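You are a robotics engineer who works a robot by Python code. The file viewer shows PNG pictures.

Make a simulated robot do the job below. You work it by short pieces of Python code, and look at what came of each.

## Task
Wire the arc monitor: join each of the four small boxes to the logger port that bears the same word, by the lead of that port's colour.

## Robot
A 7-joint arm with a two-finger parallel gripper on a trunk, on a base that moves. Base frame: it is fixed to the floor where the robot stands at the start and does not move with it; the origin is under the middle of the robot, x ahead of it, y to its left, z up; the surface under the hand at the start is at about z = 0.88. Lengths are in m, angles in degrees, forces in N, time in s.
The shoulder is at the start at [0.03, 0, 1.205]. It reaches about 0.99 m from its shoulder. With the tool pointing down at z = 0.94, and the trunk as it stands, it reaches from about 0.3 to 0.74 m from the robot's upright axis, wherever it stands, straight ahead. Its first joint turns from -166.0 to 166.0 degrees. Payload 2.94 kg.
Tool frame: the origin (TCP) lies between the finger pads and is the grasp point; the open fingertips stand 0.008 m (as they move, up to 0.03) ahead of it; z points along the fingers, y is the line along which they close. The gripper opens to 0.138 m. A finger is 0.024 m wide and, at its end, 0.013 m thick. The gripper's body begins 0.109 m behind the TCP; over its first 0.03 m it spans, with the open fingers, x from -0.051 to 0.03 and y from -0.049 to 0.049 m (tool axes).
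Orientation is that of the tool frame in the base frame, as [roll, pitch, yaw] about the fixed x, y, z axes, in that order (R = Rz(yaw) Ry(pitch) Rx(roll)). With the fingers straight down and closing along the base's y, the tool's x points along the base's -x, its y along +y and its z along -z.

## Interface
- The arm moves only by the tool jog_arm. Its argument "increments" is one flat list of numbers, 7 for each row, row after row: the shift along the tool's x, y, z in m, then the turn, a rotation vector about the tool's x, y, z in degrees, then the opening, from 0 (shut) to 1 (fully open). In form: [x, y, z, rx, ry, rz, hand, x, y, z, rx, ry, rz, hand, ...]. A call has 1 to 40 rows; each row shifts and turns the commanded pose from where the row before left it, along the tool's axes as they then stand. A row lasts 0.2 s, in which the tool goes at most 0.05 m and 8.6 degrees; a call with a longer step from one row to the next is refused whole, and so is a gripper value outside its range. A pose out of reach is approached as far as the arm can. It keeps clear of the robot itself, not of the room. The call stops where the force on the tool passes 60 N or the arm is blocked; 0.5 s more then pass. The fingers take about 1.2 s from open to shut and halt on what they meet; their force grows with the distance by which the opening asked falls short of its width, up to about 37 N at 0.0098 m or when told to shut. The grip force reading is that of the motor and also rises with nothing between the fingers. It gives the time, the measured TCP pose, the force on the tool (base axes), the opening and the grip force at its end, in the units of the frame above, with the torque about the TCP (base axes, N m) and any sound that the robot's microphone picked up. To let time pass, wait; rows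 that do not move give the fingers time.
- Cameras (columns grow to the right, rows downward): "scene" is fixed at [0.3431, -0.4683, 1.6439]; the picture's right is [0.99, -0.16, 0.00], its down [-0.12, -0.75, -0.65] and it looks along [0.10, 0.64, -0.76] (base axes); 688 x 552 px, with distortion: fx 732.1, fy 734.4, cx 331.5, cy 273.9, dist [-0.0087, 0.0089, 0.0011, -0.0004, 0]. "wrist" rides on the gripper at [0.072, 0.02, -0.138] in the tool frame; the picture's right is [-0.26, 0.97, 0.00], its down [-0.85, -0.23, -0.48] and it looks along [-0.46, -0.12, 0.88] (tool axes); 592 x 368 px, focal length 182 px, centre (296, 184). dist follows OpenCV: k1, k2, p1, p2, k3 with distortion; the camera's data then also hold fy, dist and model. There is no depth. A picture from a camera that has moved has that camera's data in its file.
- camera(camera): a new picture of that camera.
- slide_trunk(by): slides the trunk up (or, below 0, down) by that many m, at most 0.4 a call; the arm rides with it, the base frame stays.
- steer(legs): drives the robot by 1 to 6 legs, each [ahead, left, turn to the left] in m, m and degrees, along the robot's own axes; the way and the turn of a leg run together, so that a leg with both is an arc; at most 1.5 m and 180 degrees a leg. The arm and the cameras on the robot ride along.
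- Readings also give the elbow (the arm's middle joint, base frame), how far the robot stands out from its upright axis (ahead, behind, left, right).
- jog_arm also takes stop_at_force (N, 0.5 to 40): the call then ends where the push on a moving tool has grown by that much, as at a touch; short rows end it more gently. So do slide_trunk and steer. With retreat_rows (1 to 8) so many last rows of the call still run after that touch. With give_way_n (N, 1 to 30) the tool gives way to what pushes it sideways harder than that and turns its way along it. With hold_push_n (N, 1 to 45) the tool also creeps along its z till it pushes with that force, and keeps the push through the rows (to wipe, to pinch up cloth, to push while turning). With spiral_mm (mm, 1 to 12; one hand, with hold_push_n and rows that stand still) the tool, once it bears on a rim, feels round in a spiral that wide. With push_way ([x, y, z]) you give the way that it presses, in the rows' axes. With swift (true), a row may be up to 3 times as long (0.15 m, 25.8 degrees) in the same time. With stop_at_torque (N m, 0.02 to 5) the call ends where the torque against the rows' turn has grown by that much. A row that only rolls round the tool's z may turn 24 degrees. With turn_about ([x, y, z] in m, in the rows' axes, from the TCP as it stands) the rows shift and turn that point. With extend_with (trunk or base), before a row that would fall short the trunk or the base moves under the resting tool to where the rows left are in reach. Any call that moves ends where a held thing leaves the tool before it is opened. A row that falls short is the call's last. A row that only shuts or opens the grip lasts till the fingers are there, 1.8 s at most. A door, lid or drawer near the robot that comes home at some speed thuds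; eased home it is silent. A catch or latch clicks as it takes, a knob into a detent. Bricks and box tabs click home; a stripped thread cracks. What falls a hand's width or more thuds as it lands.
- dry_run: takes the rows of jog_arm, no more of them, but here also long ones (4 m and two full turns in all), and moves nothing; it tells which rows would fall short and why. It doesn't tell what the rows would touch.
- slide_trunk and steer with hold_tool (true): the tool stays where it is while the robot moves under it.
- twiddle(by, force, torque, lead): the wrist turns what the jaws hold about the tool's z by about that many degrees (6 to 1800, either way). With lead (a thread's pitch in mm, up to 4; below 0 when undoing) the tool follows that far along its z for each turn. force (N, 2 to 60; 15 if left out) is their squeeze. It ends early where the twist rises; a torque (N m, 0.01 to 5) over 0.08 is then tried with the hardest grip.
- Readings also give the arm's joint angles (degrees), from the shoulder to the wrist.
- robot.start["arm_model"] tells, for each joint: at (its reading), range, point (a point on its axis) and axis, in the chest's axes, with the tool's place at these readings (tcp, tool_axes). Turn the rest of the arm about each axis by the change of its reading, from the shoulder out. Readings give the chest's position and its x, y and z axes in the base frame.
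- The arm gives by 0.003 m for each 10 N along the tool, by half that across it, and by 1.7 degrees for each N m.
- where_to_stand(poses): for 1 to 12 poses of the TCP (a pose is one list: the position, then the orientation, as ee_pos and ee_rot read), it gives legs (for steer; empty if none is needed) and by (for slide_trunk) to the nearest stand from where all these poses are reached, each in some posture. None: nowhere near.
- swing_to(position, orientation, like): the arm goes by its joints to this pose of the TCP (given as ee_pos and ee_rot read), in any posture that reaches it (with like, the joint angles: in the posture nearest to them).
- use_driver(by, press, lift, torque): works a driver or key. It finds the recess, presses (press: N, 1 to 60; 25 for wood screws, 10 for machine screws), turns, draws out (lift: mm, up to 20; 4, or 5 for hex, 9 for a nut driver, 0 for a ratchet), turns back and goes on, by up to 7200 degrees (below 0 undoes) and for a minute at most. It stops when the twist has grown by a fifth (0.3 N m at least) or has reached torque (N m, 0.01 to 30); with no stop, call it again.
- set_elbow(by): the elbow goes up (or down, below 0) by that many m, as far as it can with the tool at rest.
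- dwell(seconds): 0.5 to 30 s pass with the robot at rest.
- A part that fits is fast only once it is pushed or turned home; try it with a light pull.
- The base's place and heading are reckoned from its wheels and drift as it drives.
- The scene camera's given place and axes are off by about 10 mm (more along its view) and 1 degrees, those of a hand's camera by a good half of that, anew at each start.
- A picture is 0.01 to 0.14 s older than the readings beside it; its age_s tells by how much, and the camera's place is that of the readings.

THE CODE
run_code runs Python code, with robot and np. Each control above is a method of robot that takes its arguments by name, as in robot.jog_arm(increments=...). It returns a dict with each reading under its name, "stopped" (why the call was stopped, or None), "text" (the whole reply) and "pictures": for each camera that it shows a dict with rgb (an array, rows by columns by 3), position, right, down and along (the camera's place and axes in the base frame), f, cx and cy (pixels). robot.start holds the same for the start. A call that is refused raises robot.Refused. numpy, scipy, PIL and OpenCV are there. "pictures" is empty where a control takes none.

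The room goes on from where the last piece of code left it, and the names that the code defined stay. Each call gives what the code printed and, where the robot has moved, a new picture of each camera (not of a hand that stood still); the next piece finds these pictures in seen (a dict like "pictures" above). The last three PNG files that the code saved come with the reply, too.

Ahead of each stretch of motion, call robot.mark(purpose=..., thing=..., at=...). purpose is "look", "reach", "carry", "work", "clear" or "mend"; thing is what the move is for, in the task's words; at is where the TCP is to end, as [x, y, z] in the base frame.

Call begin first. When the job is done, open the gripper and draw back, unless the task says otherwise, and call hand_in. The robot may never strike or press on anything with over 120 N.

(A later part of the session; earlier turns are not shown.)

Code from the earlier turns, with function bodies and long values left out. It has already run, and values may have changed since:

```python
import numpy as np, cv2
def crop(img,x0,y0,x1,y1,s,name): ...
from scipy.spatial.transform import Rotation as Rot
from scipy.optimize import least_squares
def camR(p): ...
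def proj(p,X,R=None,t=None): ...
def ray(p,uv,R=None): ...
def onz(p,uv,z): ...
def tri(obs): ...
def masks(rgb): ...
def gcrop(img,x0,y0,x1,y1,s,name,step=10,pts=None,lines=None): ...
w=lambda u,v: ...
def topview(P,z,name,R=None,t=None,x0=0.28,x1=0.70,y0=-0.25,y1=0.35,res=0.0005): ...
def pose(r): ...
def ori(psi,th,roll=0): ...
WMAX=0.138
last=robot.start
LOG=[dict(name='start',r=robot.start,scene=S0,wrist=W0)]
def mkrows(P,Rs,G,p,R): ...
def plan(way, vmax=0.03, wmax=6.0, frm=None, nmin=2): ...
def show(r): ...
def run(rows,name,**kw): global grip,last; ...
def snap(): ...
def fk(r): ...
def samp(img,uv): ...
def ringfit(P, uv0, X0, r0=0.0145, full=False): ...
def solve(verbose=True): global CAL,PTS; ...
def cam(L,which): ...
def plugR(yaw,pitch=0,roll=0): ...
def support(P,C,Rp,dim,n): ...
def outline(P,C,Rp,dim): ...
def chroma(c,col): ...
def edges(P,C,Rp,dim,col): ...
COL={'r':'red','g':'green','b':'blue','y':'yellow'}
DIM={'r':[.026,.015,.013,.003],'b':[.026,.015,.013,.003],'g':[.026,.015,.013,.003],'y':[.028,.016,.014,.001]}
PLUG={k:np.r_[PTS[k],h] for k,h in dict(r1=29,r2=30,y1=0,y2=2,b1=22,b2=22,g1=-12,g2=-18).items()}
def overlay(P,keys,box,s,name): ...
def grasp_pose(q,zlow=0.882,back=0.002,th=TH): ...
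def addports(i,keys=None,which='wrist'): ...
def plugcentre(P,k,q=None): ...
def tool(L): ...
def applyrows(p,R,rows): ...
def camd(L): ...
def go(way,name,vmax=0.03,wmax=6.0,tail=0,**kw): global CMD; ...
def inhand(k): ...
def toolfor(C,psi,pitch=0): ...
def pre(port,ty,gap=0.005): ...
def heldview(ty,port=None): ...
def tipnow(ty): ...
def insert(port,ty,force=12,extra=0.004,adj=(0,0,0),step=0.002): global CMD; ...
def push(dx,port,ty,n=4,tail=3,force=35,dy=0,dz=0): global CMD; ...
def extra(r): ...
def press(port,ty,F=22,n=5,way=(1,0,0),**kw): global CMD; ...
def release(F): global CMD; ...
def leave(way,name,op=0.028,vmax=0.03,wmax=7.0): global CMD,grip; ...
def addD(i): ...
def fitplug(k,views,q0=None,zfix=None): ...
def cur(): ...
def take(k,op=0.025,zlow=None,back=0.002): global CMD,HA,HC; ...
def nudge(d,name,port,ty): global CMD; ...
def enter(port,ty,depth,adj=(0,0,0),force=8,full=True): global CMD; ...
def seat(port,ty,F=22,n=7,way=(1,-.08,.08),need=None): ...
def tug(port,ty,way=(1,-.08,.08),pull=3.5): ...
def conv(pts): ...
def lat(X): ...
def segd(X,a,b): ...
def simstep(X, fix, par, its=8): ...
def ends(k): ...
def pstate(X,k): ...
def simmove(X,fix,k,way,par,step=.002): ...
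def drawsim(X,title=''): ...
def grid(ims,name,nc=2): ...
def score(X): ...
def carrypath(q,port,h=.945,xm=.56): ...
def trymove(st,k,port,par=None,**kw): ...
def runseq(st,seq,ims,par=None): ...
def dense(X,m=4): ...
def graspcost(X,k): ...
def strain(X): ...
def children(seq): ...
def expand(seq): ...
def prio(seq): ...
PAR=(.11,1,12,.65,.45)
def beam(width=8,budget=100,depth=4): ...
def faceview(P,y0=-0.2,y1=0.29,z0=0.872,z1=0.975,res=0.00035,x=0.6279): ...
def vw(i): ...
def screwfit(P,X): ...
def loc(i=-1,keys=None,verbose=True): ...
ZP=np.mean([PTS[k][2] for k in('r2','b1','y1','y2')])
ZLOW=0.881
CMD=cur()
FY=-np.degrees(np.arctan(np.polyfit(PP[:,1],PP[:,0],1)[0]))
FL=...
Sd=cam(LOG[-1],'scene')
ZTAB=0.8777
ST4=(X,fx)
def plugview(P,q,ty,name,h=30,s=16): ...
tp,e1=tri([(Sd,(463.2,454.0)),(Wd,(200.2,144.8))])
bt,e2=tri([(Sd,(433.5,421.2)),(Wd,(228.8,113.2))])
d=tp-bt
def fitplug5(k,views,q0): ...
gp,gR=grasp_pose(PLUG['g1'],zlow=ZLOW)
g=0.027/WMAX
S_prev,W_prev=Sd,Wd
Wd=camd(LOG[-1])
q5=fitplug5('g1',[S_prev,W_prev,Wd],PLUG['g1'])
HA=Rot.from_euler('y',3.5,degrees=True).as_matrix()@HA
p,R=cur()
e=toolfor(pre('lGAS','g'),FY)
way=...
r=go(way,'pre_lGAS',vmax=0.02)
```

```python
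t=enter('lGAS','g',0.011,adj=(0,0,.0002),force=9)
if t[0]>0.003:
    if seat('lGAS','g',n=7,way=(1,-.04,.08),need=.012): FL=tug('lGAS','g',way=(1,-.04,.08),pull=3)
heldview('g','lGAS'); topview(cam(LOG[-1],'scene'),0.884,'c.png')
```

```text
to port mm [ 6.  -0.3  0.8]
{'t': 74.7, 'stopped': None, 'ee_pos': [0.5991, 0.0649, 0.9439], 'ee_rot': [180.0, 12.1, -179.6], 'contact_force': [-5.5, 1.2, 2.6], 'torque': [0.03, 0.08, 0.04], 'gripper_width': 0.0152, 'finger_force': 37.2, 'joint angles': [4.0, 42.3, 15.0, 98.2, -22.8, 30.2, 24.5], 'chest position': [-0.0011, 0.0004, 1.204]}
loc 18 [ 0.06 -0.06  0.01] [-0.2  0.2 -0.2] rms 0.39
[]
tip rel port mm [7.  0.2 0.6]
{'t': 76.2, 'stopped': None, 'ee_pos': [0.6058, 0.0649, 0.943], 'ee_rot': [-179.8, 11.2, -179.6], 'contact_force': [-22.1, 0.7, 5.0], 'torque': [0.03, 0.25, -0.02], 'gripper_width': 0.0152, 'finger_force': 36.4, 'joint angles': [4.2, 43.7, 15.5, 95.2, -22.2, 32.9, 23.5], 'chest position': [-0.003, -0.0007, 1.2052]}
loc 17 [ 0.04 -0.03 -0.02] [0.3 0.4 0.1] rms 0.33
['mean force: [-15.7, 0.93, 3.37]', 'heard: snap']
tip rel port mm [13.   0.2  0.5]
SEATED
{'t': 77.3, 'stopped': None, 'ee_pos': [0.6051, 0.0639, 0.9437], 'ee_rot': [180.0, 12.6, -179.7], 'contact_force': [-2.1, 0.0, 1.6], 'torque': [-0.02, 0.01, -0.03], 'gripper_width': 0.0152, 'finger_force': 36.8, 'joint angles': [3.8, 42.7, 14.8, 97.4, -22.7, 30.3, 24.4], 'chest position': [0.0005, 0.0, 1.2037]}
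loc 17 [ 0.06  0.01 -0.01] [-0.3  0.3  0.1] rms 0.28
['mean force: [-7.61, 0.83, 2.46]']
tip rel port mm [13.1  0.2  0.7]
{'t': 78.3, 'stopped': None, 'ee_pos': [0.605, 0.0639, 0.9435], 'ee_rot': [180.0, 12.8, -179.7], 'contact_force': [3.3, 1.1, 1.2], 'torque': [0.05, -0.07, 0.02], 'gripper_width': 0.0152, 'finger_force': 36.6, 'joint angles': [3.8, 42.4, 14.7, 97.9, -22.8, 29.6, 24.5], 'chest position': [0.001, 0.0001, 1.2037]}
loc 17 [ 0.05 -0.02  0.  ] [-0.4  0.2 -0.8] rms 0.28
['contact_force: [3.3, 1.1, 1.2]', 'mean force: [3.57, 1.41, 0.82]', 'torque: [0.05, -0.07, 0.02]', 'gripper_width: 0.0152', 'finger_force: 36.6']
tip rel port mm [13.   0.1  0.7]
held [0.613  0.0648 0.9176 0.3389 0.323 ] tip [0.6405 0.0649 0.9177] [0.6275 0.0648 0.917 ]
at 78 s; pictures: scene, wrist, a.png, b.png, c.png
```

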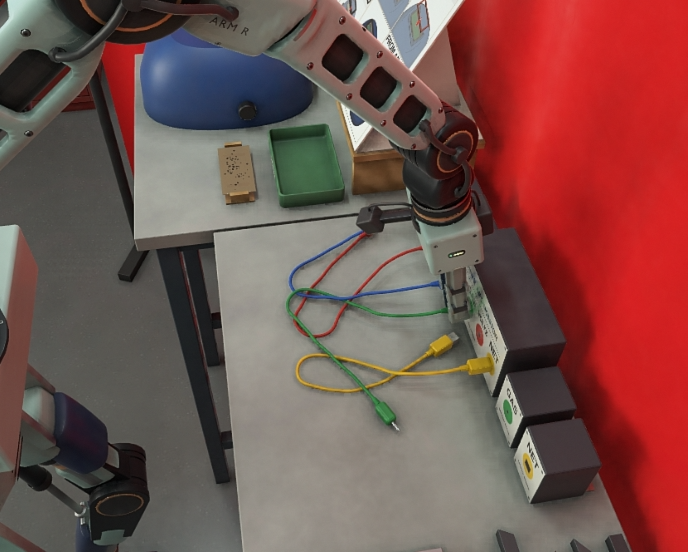

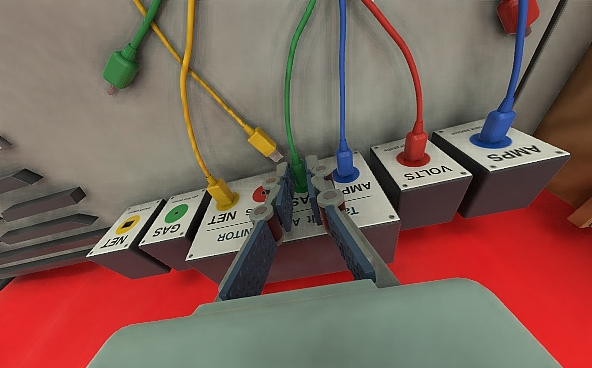

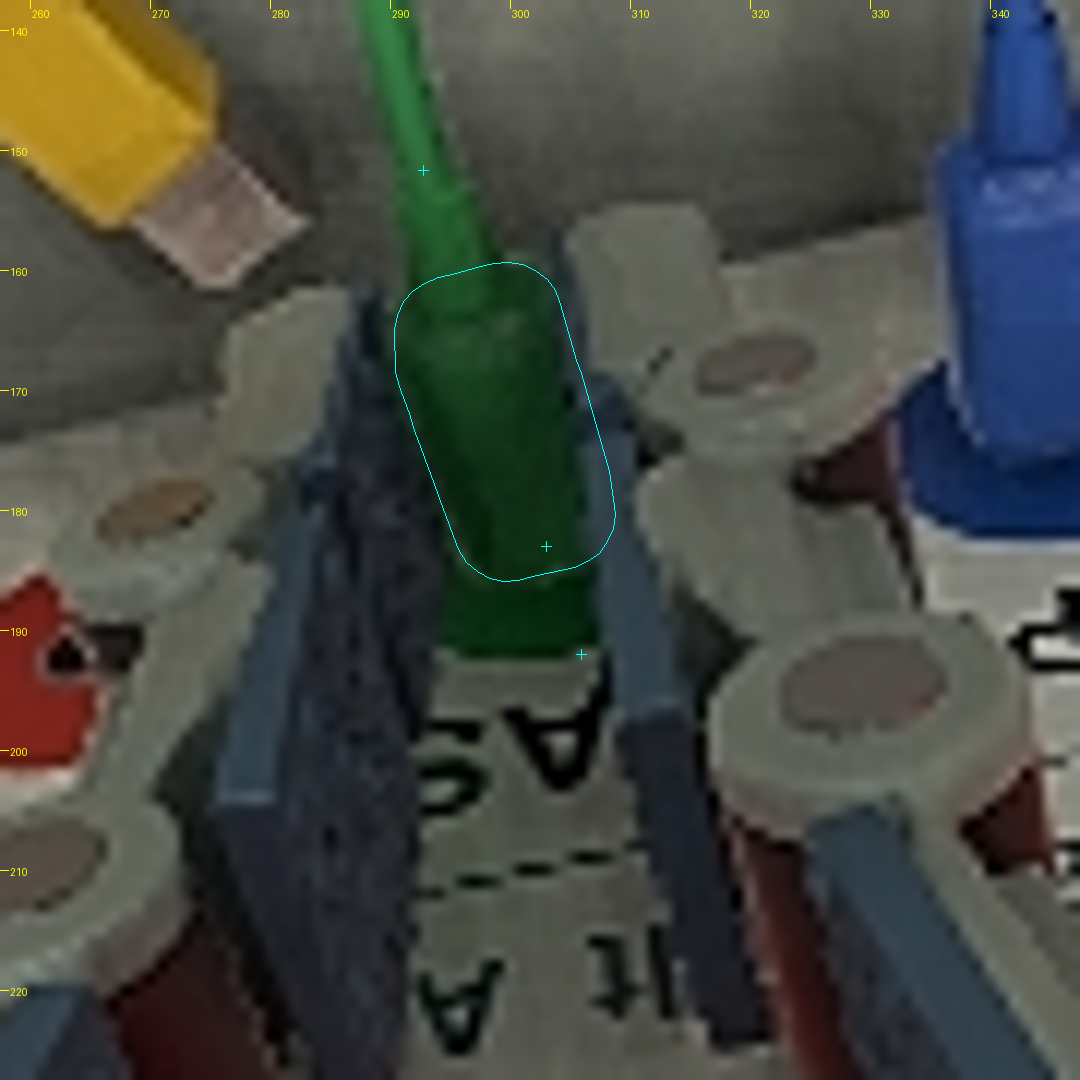

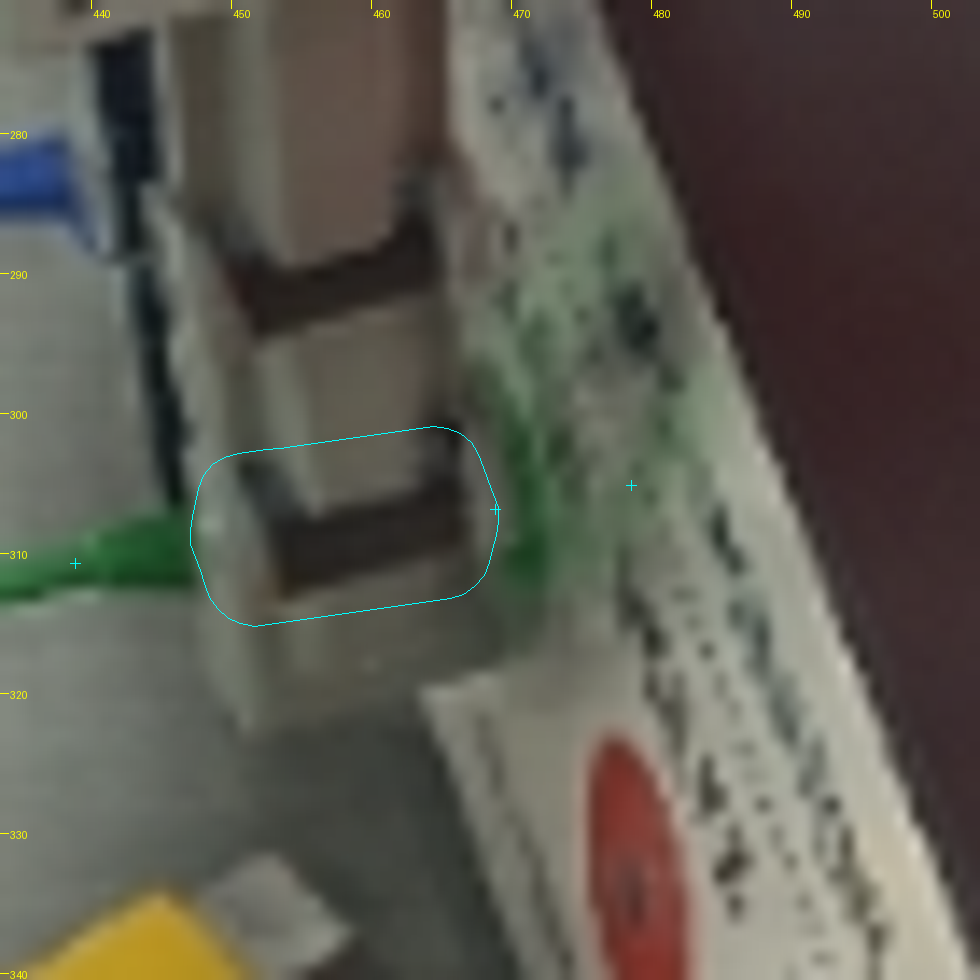

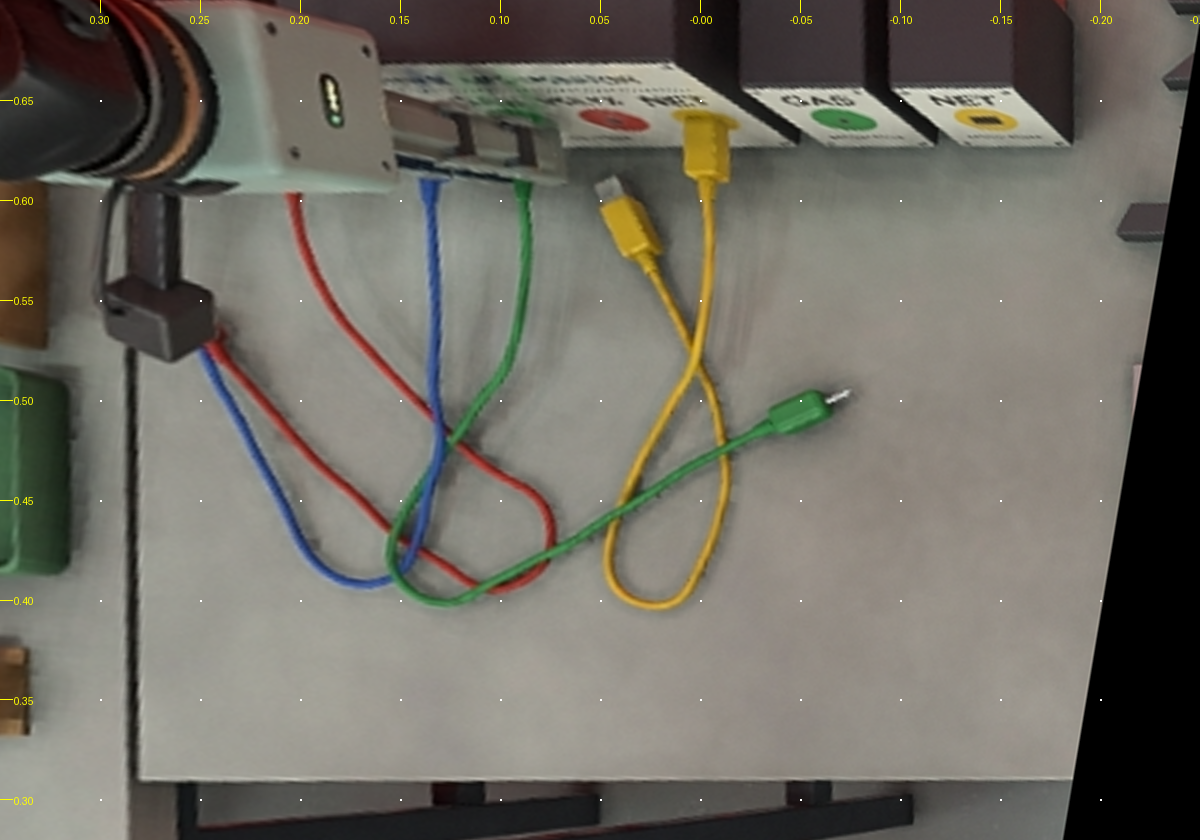

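```python
Sd=cam(LOG[-1],'scene'); Wd=camd(LOG[-1])
qg=fitplug5('g2',[Sd,Wd],np.array([.493,-.049,ZP,-67])); PLUG['g2']=qg[:4]
qy=fitplug5('y2',[Sd,Wd],np.array([.585,.033,ZP,25])); PLUG['y2']=qy[:4]
X,fx=trymove(ST4,'g1','lGAS')
for k in('y2','g2'):
    v=PLUG[k]; X,_=simmove(X,fx,k,[(v[0],v[1],ZTAB+.0069,v[3])],PAR,step=.001)
for i in range(10): X=simstep(X,fx,PAR)
ST5=(X,fx); ims=[]
for par in(PAR,(.12,1,14,.7,.35)):
    for seq in([('y2','bNET'),('g2','bGAS'),('r1','lVOLTS')],[('g2','bGAS'),('y2','bNET'),('r1','lVOLTS')]):
        out=runseq(ST5,seq,ims,par); print(seq,[graspcost(s[0],m[0])[1] for s,m in zip([ST5]+out,seq)],[round(strain(s[0]),1) for s in out],pstate(out[0][0],seq[1][0]).round(3))
grid(ims,'c.png',3)
plugview(Sd,qy,'y','a.png'); plugview(Wd,qy,'y','b.png')
```

```text
g2 [ 4.93500e-01 -5.13000e-02  8.86700e-01 -6.56616e+01  3.25700e-01
 -3.57000e-02  2.35400e-01] 0.24
y2 [ 0.5845  0.0326  0.8867 25.6531 -0.1232  0.0825  0.1506] 0.13
[('y2', 'bNET'), ('g2', 'bGAS'), ('r1', 'lVOLTS')] [['cab0.1'], ['cab2.4', 'cab2.5', 'up'], ['cab0.7']] [2.0, 2.5, 2.9] [ 4.5600e-01 -9.5000e-02  1.2000e-02 -8.0457e+01]
[('g2', 'bGAS'), ('y2', 'bNET'), ('r1', 'lVOLTS')] [[], ['cab0.0'], ['cab0.3']] [1.0, 2.9, 3.2] [5.8700e-01 3.2000e-02 7.0000e-03 2.8164e+01]
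[('y2', 'bNET'), ('g2', 'bGAS'), ('r1', 'lVOLTS')] [['cab0.1'], ['cab2.3', 'cab2.6', 'up'], ['cab0.5']] [1.9, 2.5, 2.8] [ 4.44e-01 -9.20e-02  1.20e-02 -8.38e+01]
[('g2', 'bGAS'), ('y2', 'bNET'), ('r1', 'lVOLTS')] [[], [], ['cab0.2']] [0.9, 2.8, 3.1] [5.8700e-01 3.3000e-02 7.0000e-03 3.2072e+01]
at 78 s; pictures: c.png, a.png, b.png
```

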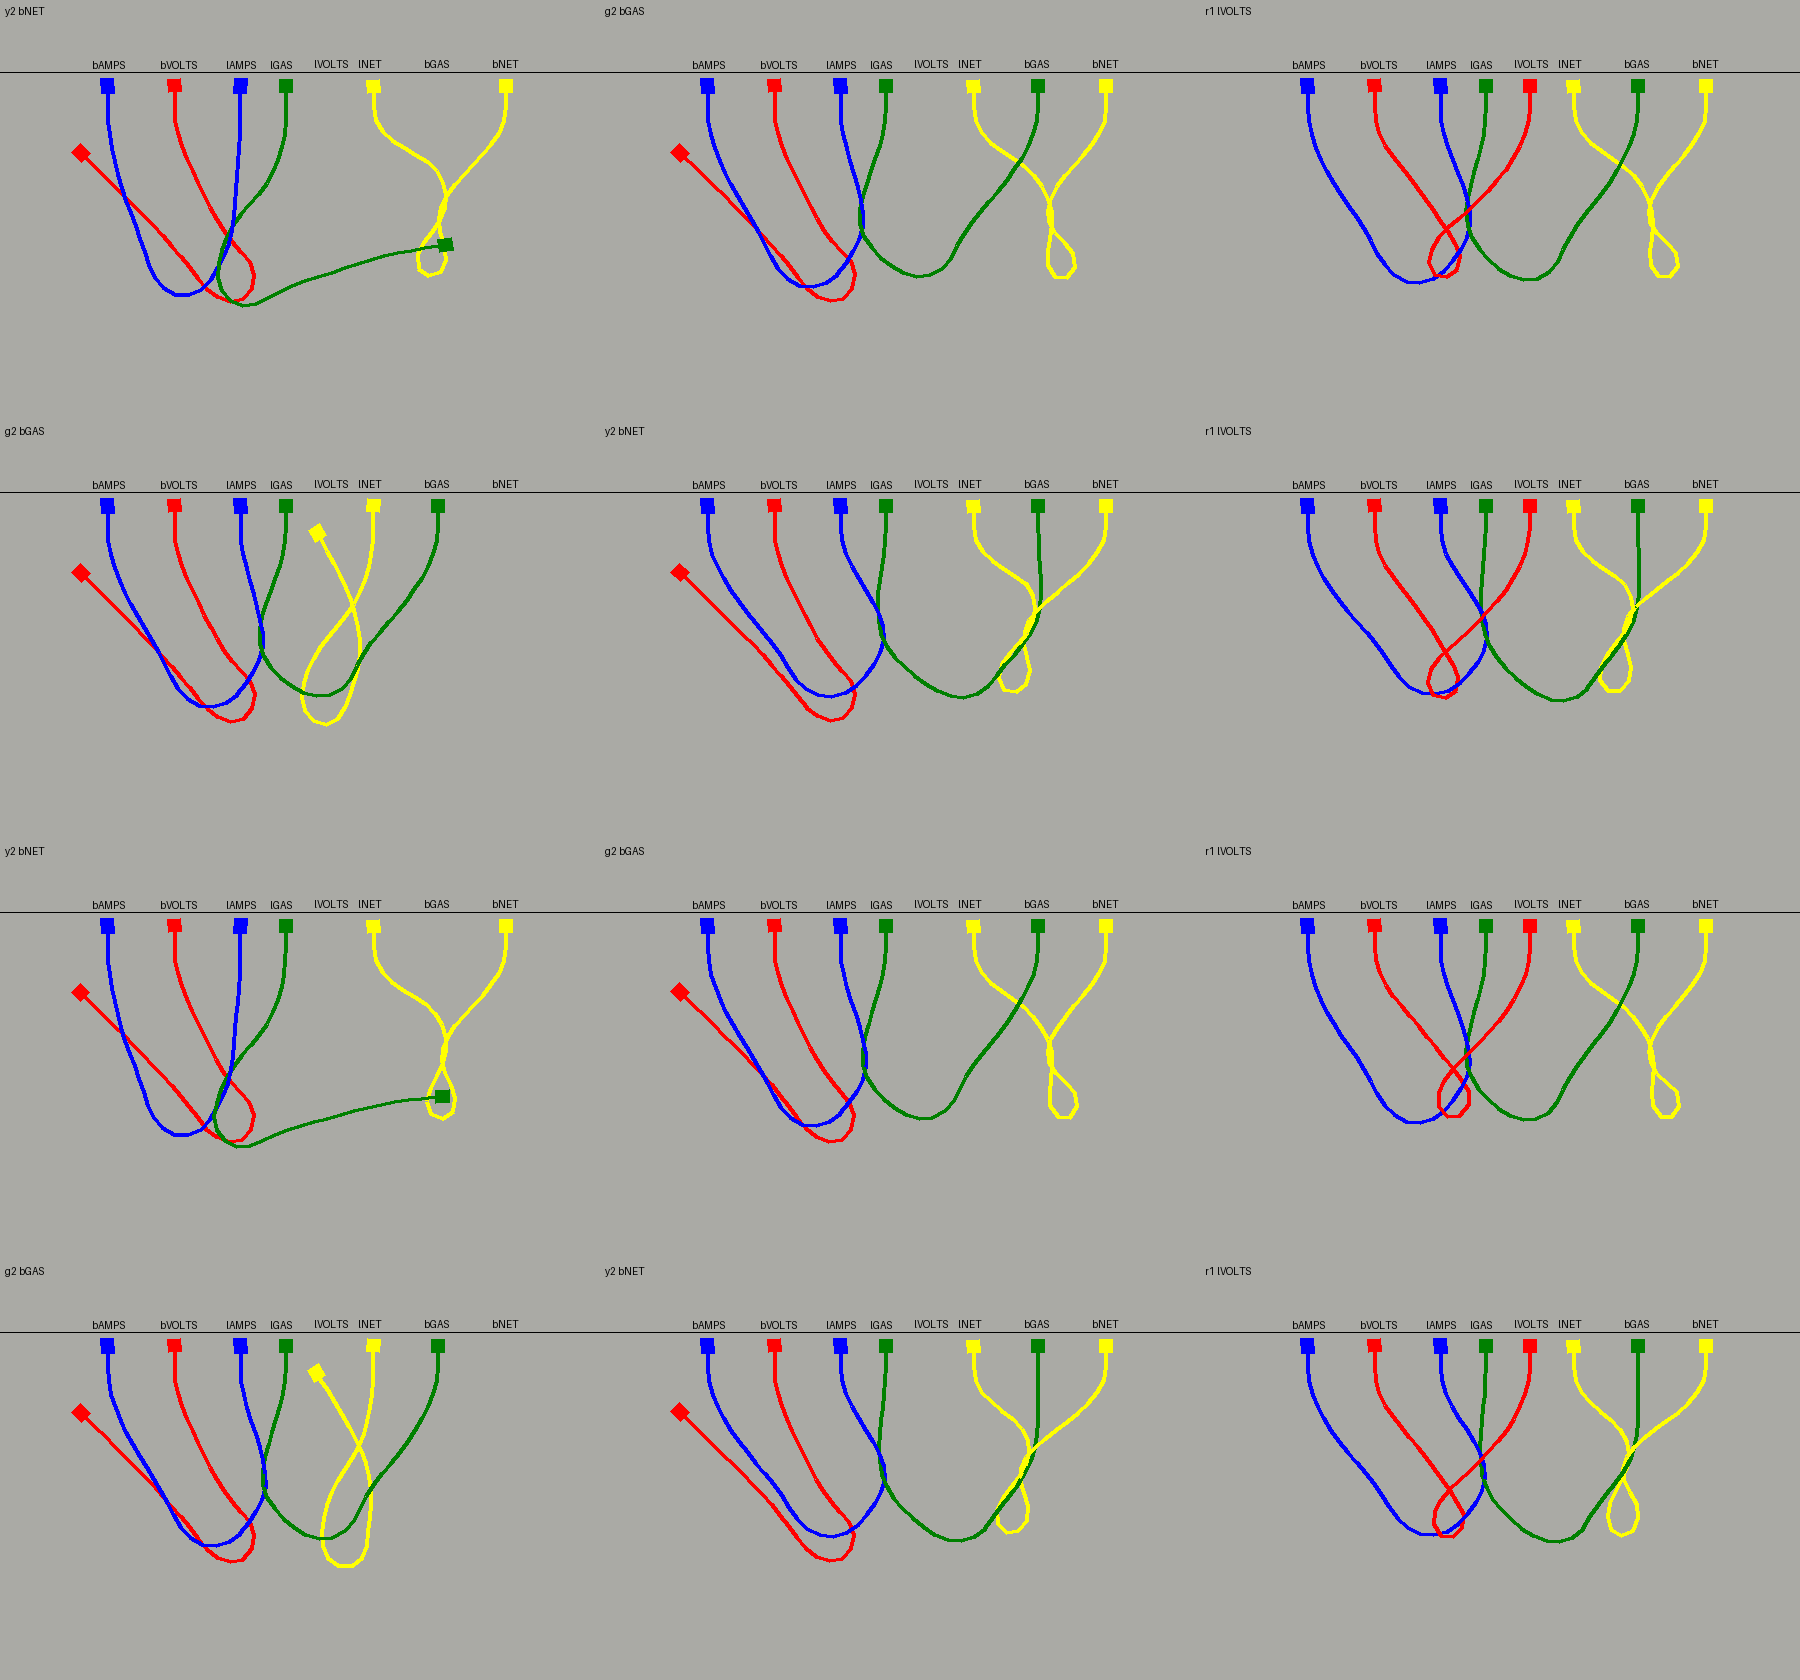

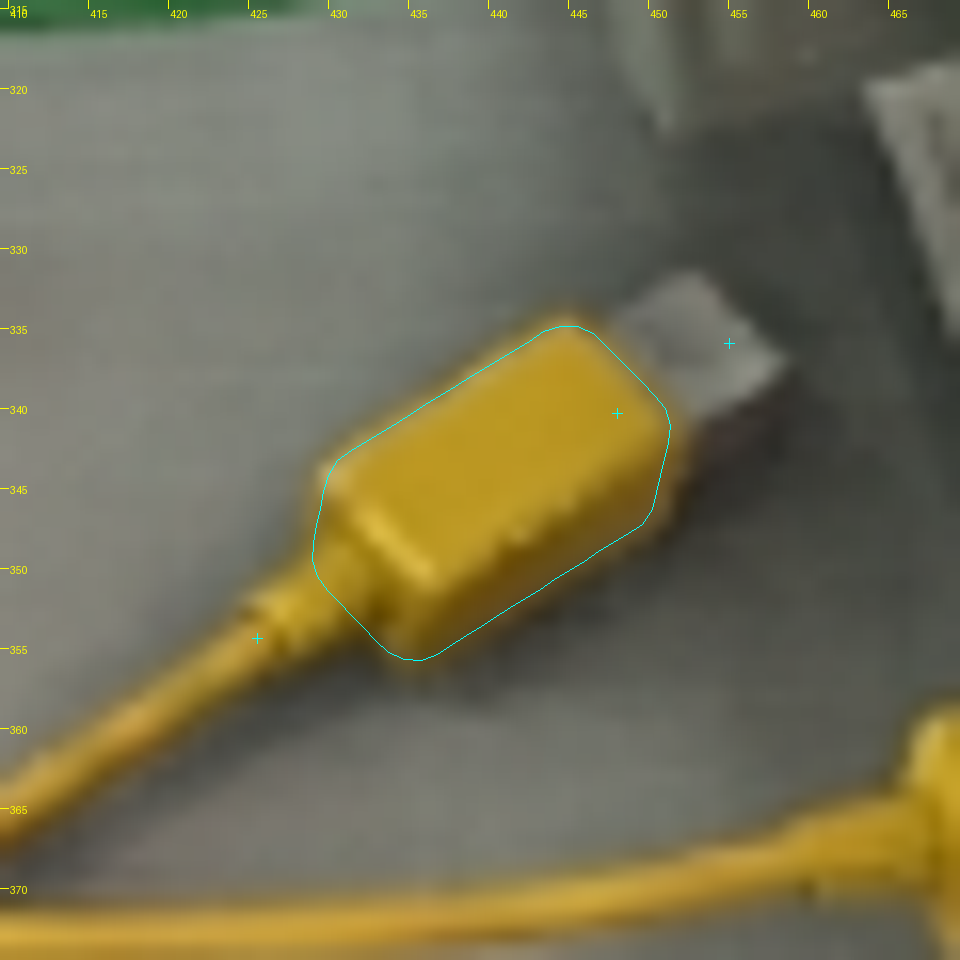

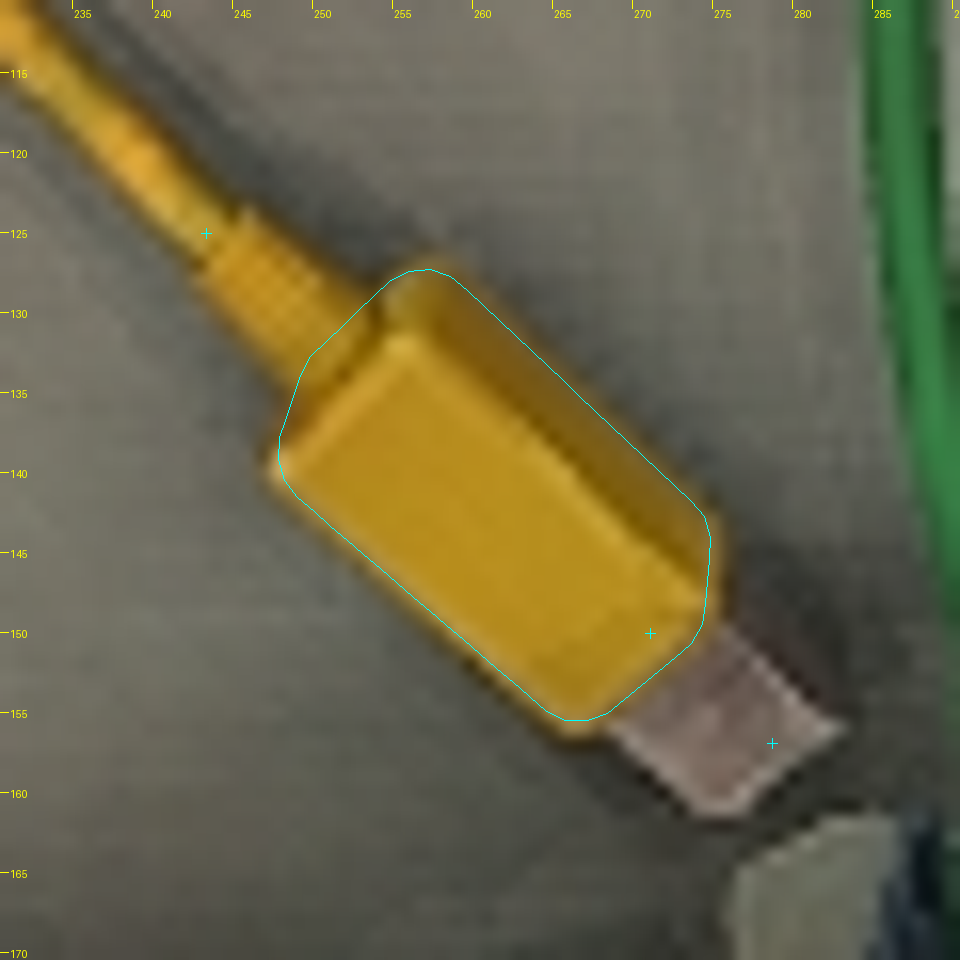

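```python
release(FL); PLUG['g2']=np.r_[qg[:2],ZP,-66.]
gp,gR=grasp_pose(PLUG['g2'],zlow=ZLOW); g=0.026/WMAX; p,R=CMD
way=[(p+[-.024,-.016,.036],ori(-12,12),g),(gp+[.018,.022,.048],ori(-57,9.5),g),(gp+[0,0,.018],gR,g)]
print(robot.dry_run(increments=plan(way,frm=CMD))['text'])
robot.mark(purpose='reach',thing='green lead, second plug',at=gp.tolist())
S_prev,W_prev=Sd,Wd
r=leave(way,'pre_g2',op=0.026,vmax=0.024)
Wd=camd(LOG[-1]); q5=fitplug5('g2',[S_prev,W_prev,Wd],PLUG['g2']); plugview(Wd,q5,'g','a.png')
```

```text
every row is in reach
{'t': 82.5, 'stopped': None, 'ee_pos': [0.4919, -0.0462, 0.9315], 'ee_rot': [-179.8, 8.9, 113.9], 'contact_force': [-0.1, 1.0, -0.5], 'torque': [-0.01, 0.03, -0.03], 'gripper_width': 0.026, 'finger_force': 0.0, 'joint angles': [-4.8, 35.0, -6.8, 113.5, -9.0, 28.5, 73.3], 'chest position': [0.0009, -0.0002, 1.2037]}
loc 10 [-0.01  0.01  0.2 ] [-0.7  1.  -0.4] rms 0.46
[]
rows 16 at [ 0.492  -0.0446  0.9308] err mm [1.3 0.5 0.3] deg [ 0.01  0.29 -0.01]
g2 [ 4.93400e-01 -5.14000e-02  8.86700e-01 -6.57193e+01 -1.03070e+00
 -3.45000e-02  2.62700e-01  1.98000e-02] 0.2
at 82 s; pictures: scene, wrist, a.png
```

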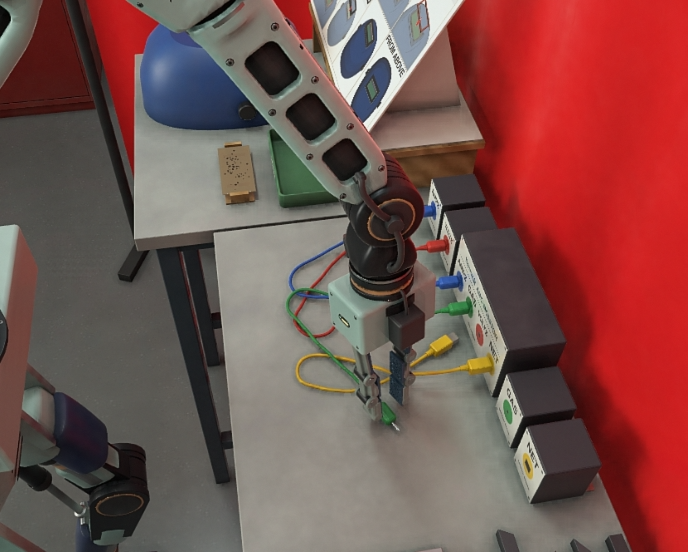

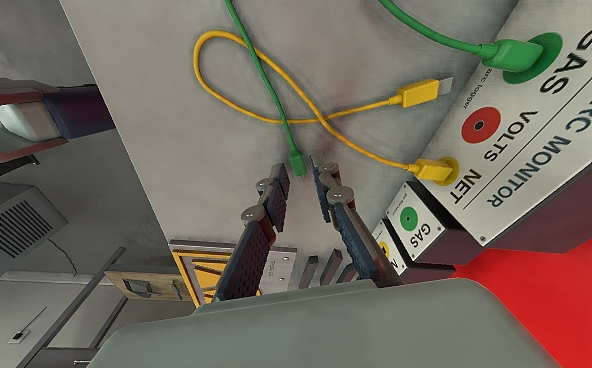

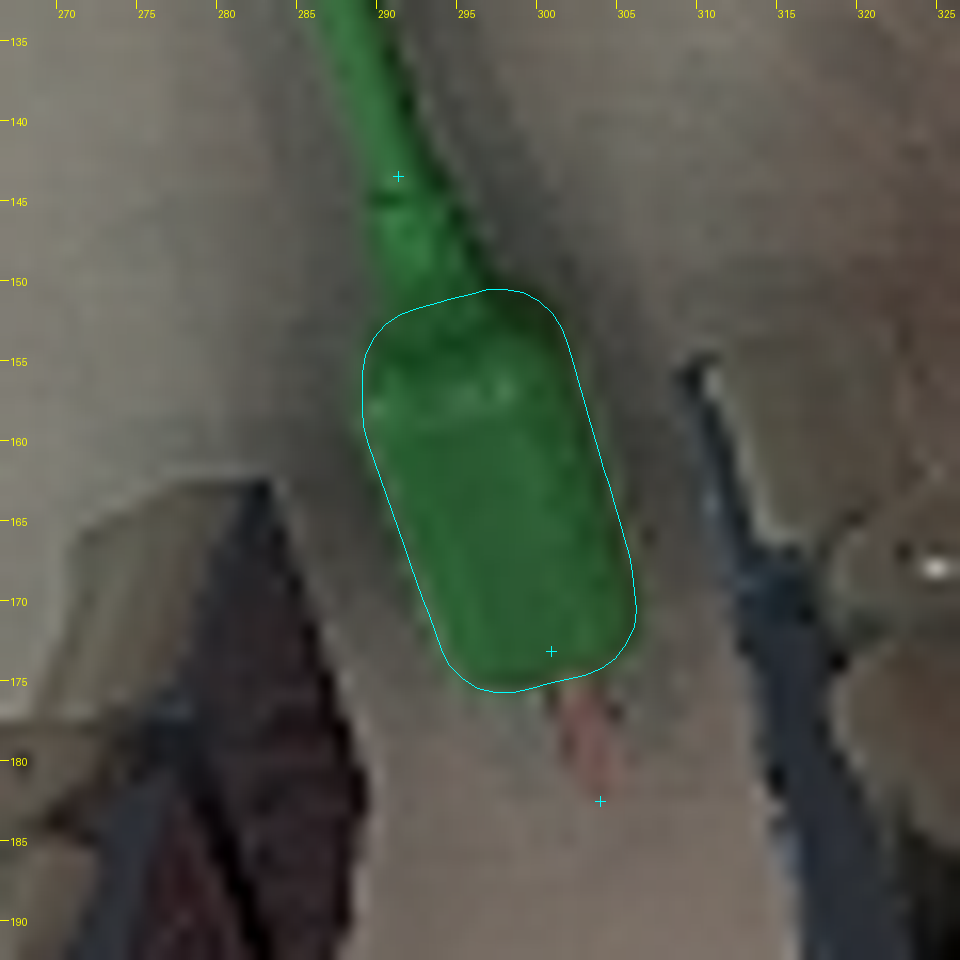

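```python
PLUG['g2']=np.r_[q5[:2],0.8865,-65.5]
take('g2',op=0.023)
assert 0.013<last['gripper_width']<0.017 and not last['stopped']
e=toolfor(pre('bGAS','g'),FY)
way=[toolfor((.499,-.058,.906),-60)+(0,),toolfor((.54,-.083,.924),-28)+(0,),toolfor((.58,-.089,.919),-3)+(0,),e+(0,)]
robot.mark(purpose='carry',thing='green lead, second plug, to the GAS box',at=e[0].tolist())
r=go(way,'pre_bGAS',vmax=0.018); extra(r)
heldview('g','bGAS'); topview(cam(LOG[-1],'scene'),0.884,'c.png')
```

```text
{'t': 84.6, 'stopped': None, 'ee_pos': [0.4894, -0.0462, 0.914], 'ee_rot': [-180.0, 9.0, 114.2], 'contact_force': [0.8, -0.2, -0.3], 'torque': [0.0, 0.02, 0.02], 'gripper_width': 0.0151, 'finger_force': 37.0, 'joint angles': [-5.3, 37.0, -7.3, 114.4, -9.2, 25.2, 73.6], 'chest position': [0.0007, 0.0, 1.2037]}
loc 8 [-0.02 -0.04  0.05] [-0.   0.2 -0.3] rms 0.43
[]
at [ 0.4898 -0.0447  0.913 ] err mm [-0.8  0.6  0.5]
in hand [-0.0033  0.0005  0.0274]
held [ 4.93000e-01 -5.16000e-02  8.86500e-01 -6.57553e+01  0.00000e+00] tip [ 0.5042 -0.0766  0.8865] None
{'t': 88.3, 'stopped': None, 'ee_pos': [0.5868, -0.0885, 0.9449], 'ee_rot': [-179.8, 8.8, 179.8], 'contact_force': [-0.1, -0.3, -0.7], 'torque': [0.01, -0.01, -0.03], 'gripper_width': 0.0151, 'finger_force': 37.1, 'joint angles': [24.0, 43.0, 19.6, 97.0, -21.2, 34.5, 6.5], 'chest position': [0.0006, 0.0, 1.2038]}
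loc 6 [ 0.04 -0.    0.01] [-0.3 -0.2 -0.3] rms 0.38
rows 16 at [ 0.5865 -0.0887  0.9441] err mm [-1.1  0.2  0.5] deg [-0.14  0.22 -0.29]
[]
held [ 0.594  -0.0888  0.9175 -0.1904 -0.2178] tip [ 0.6215 -0.0889  0.9174] [ 0.6276 -0.0889  0.917 ]
at 88 s; pictures: scene, wrist, a.png, b.png, c.png
```

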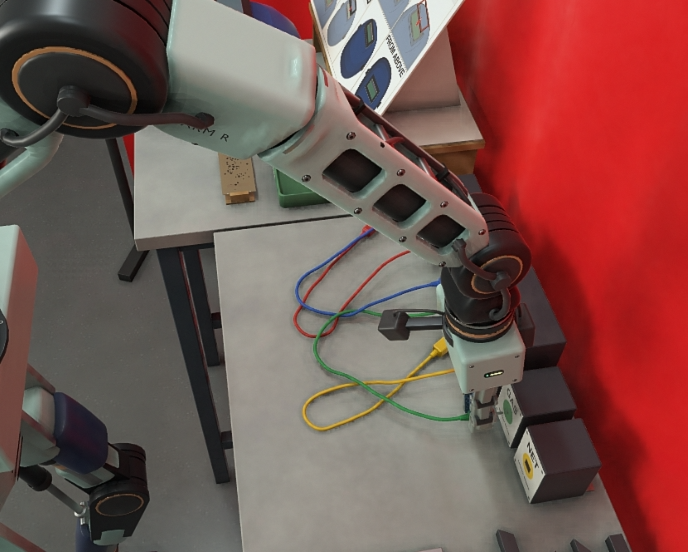

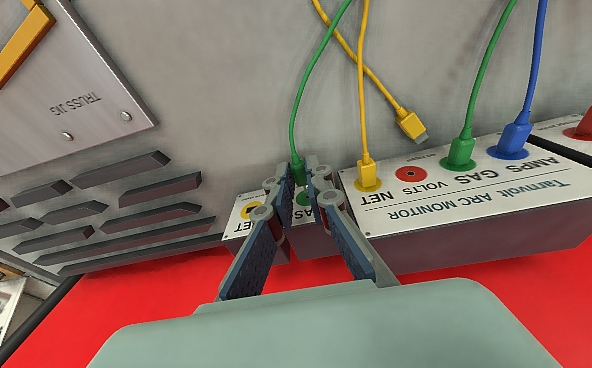

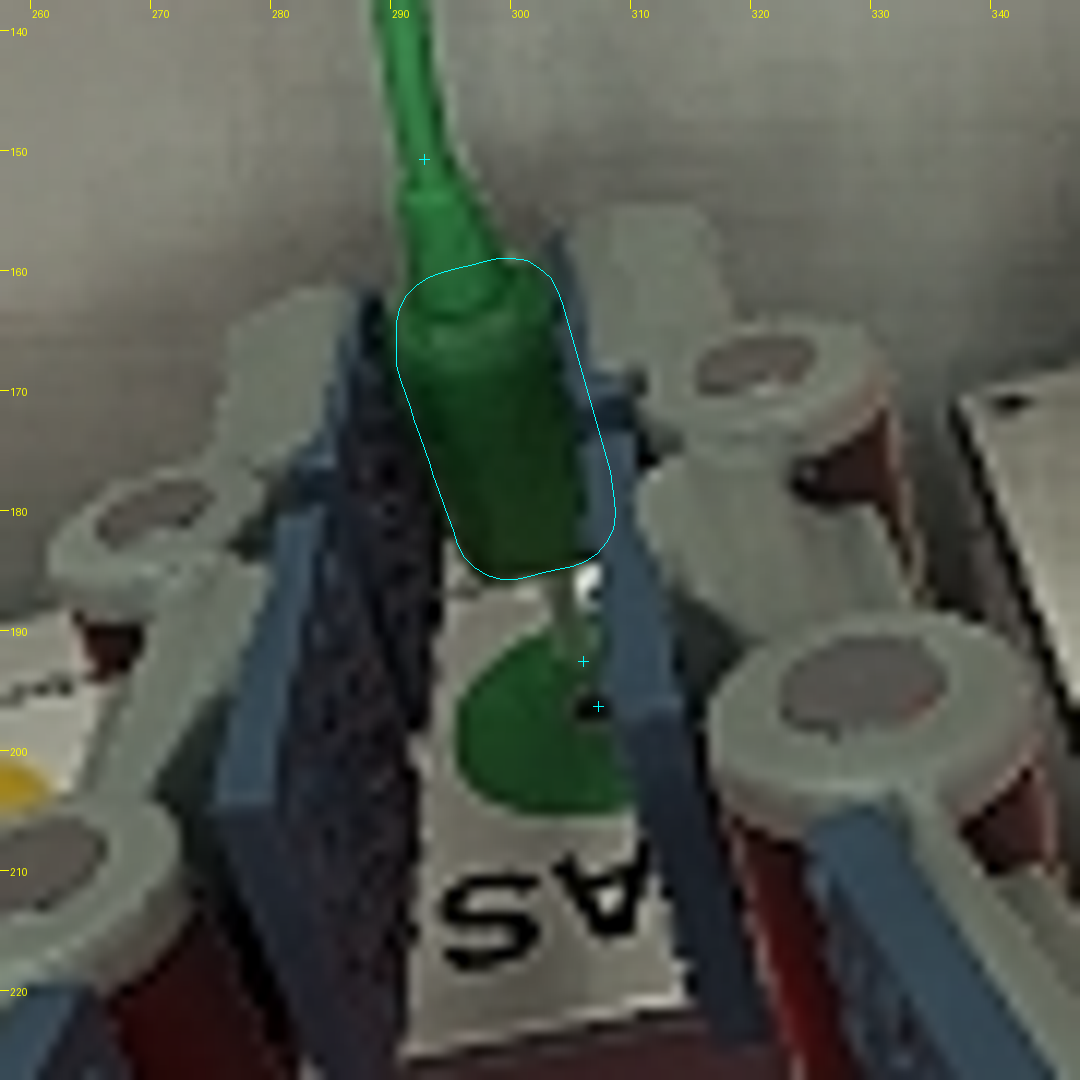

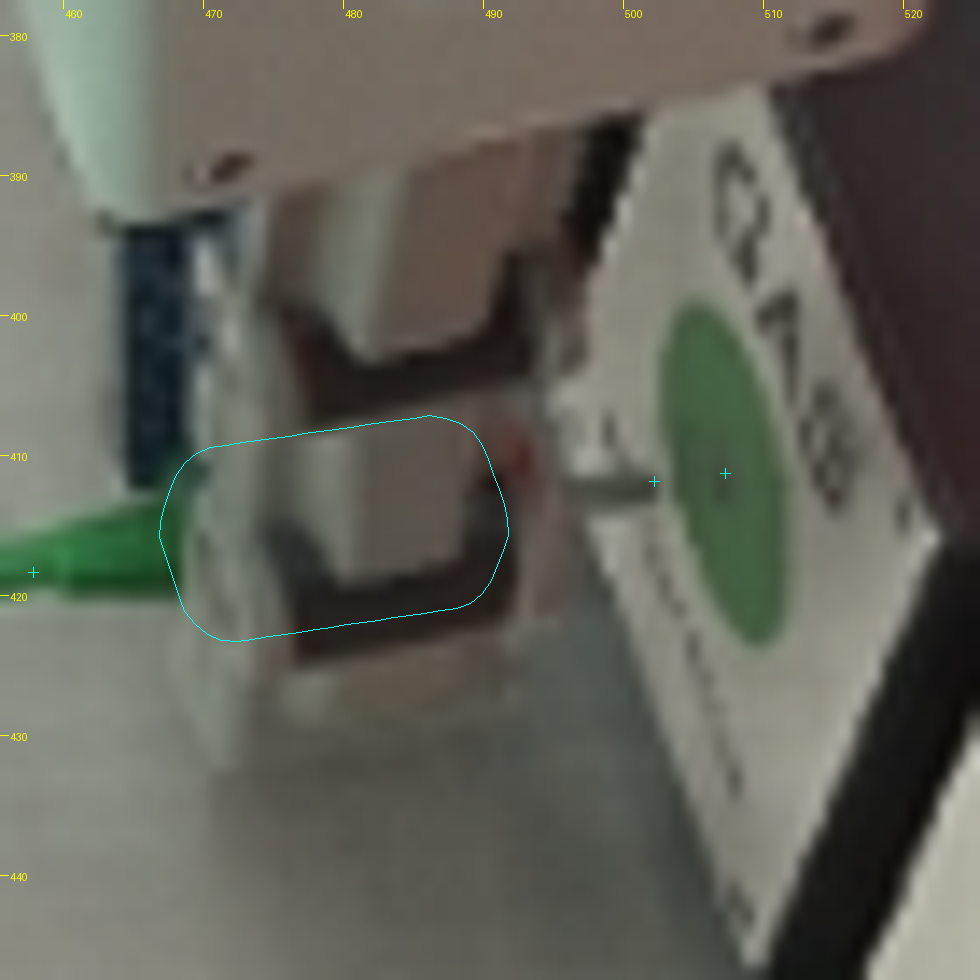

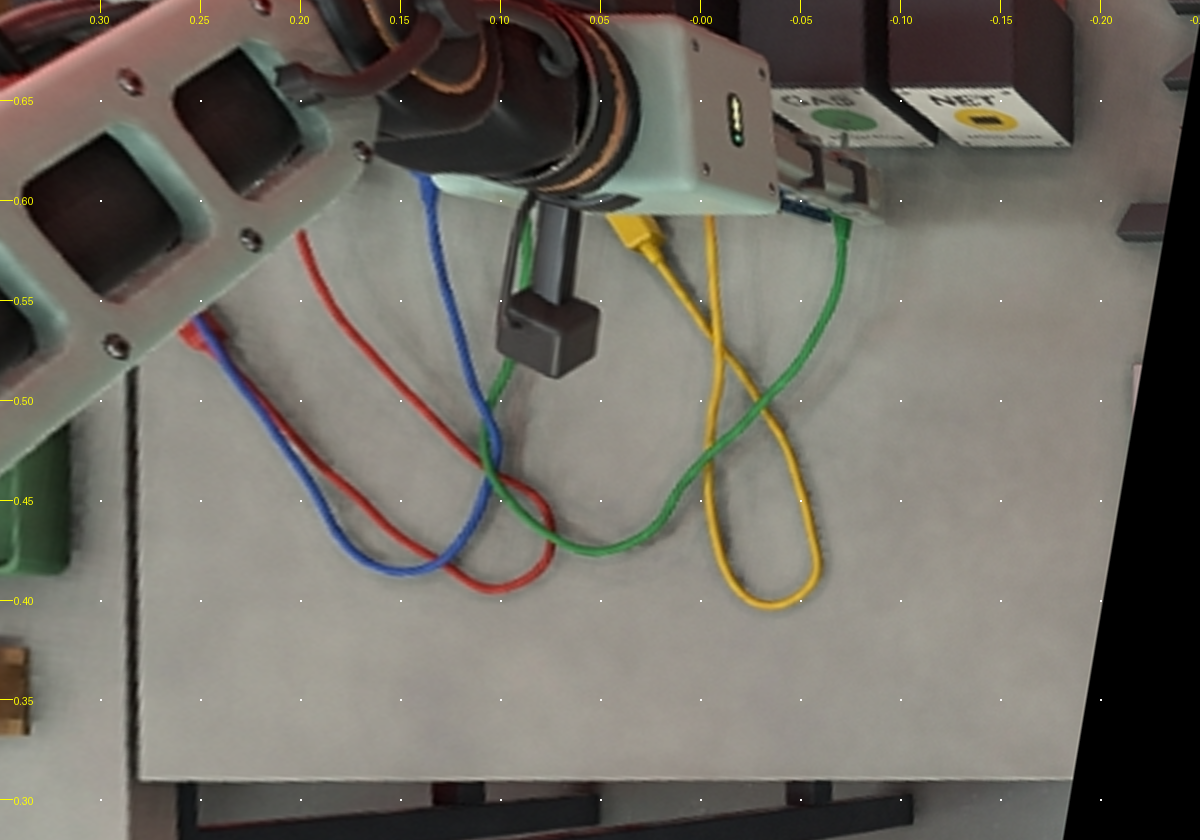

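```python
t=enter('bGAS','g',0.011,adj=(0,.0001,.0004),force=9)
if t[0]>0.003:
    if seat('bGAS','g',n=7,way=(1,.03,.1),need=.012): FL=tug('bGAS','g',way=(1,.03,.1),pull=3)
heldview('g','bGAS'); topview(camd(LOG[-1]),0.886,'c.png')
```

```text
to port mm [ 6.2  0.1 -0. ]
{'t': 90.4, 'stopped': None, 'ee_pos': [0.6001, -0.0885, 0.9459], 'ee_rot': [-179.8, 8.7, 179.8], 'contact_force': [-6.9, -0.1, 3.5], 'torque': [0.01, 0.09, 0.0], 'gripper_width': 0.0151, 'finger_force': 36.7, 'joint angles': [23.4, 44.9, 19.6, 93.2, -21.0, 36.7, 6.1], 'chest position': [-0.0001, 0.0005, 1.2039]}
loc 8 [ 0.05 -0.02 -0.01] [-0.4 -0.  -0.4] rms 0.3
[]
tip rel port mm [ 6.9 -0.2  0.8]
{'t': 91.9, 'stopped': None, 'ee_pos': [0.607, -0.089, 0.945], 'ee_rot': [-179.8, 7.5, 179.8], 'contact_force': [-23.2, 1.2, 3.8], 'torque': [0.04, 0.33, 0.07], 'gripper_width': 0.0151, 'finger_force': 37.2, 'joint angles': [22.7, 46.5, 19.5, 90.0, -20.7, 39.5, 5.8], 'chest position': [-0.0029, -0.0002, 1.2045]}
loc 8 [ 0.07 -0.03  0.  ] [0.4 0.5 0.5] rms 0.49
['mean force: [-15.66, 0.02, 3.4]', 'heard: snap']
tip rel port mm [13.1 -0.2  0.4]
SEATED
{'t': 92.9, 'stopped': None, 'ee_pos': [0.6053, -0.0885, 0.9448], 'ee_rot': [-179.8, 8.9, 179.8], 'contact_force': [-0.1, -0.1, 0.5], 'torque': [-0.05, -0.09, 0.0], 'gripper_width': 0.0151, 'finger_force': 36.8, 'joint angles': [23.0, 45.3, 19.4, 92.5, -20.8, 36.7, 6.1], 'chest position': [-0.0003, 0.0003, 1.2045]}
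loc 6 [ 0.05  0.01 -0.  ] [ 0.8 -0.5 -0.1] rms 0.48
['mean force: [-7.92, -0.46, 1.94]']
tip rel port mm [13.1 -0.1  0.5]
{'t': 93.9, 'stopped': None, 'ee_pos': [0.6052, -0.0885, 0.9448], 'ee_rot': [-179.8, 9.1, 179.8], 'contact_force': [3.2, -0.6, 0.3], 'torque': [0.0, -0.09, -0.03], 'gripper_width': 0.0151, 'finger_force': 36.8, 'joint angles': [23.1, 45.1, 19.3, 92.8, -20.9, 36.3, 6.1], 'chest position': [0.0001, 0.0003, 1.2045]}
loc 8 [ 0.07  0.01 -0.  ] [ 0.5  0.2 -0.5] rms 0.45
['contact_force: [3.2, -0.6, 0.3]', 'mean force: [2.49, -0.55, 0.3]', 'torque: [0.0, -0.09, -0.03]', 'gripper_width: 0.0151', 'finger_force: 36.8']
tip rel port mm [13.2 -0.1  0.5]
held [ 0.6133 -0.0889  0.9175 -0.2939  0.0267] tip [ 0.6408 -0.089   0.9175] [ 0.6276 -0.0889  0.917 ]
at 94 s; pictures: scene, wrist, a.png, b.png, c.png
```

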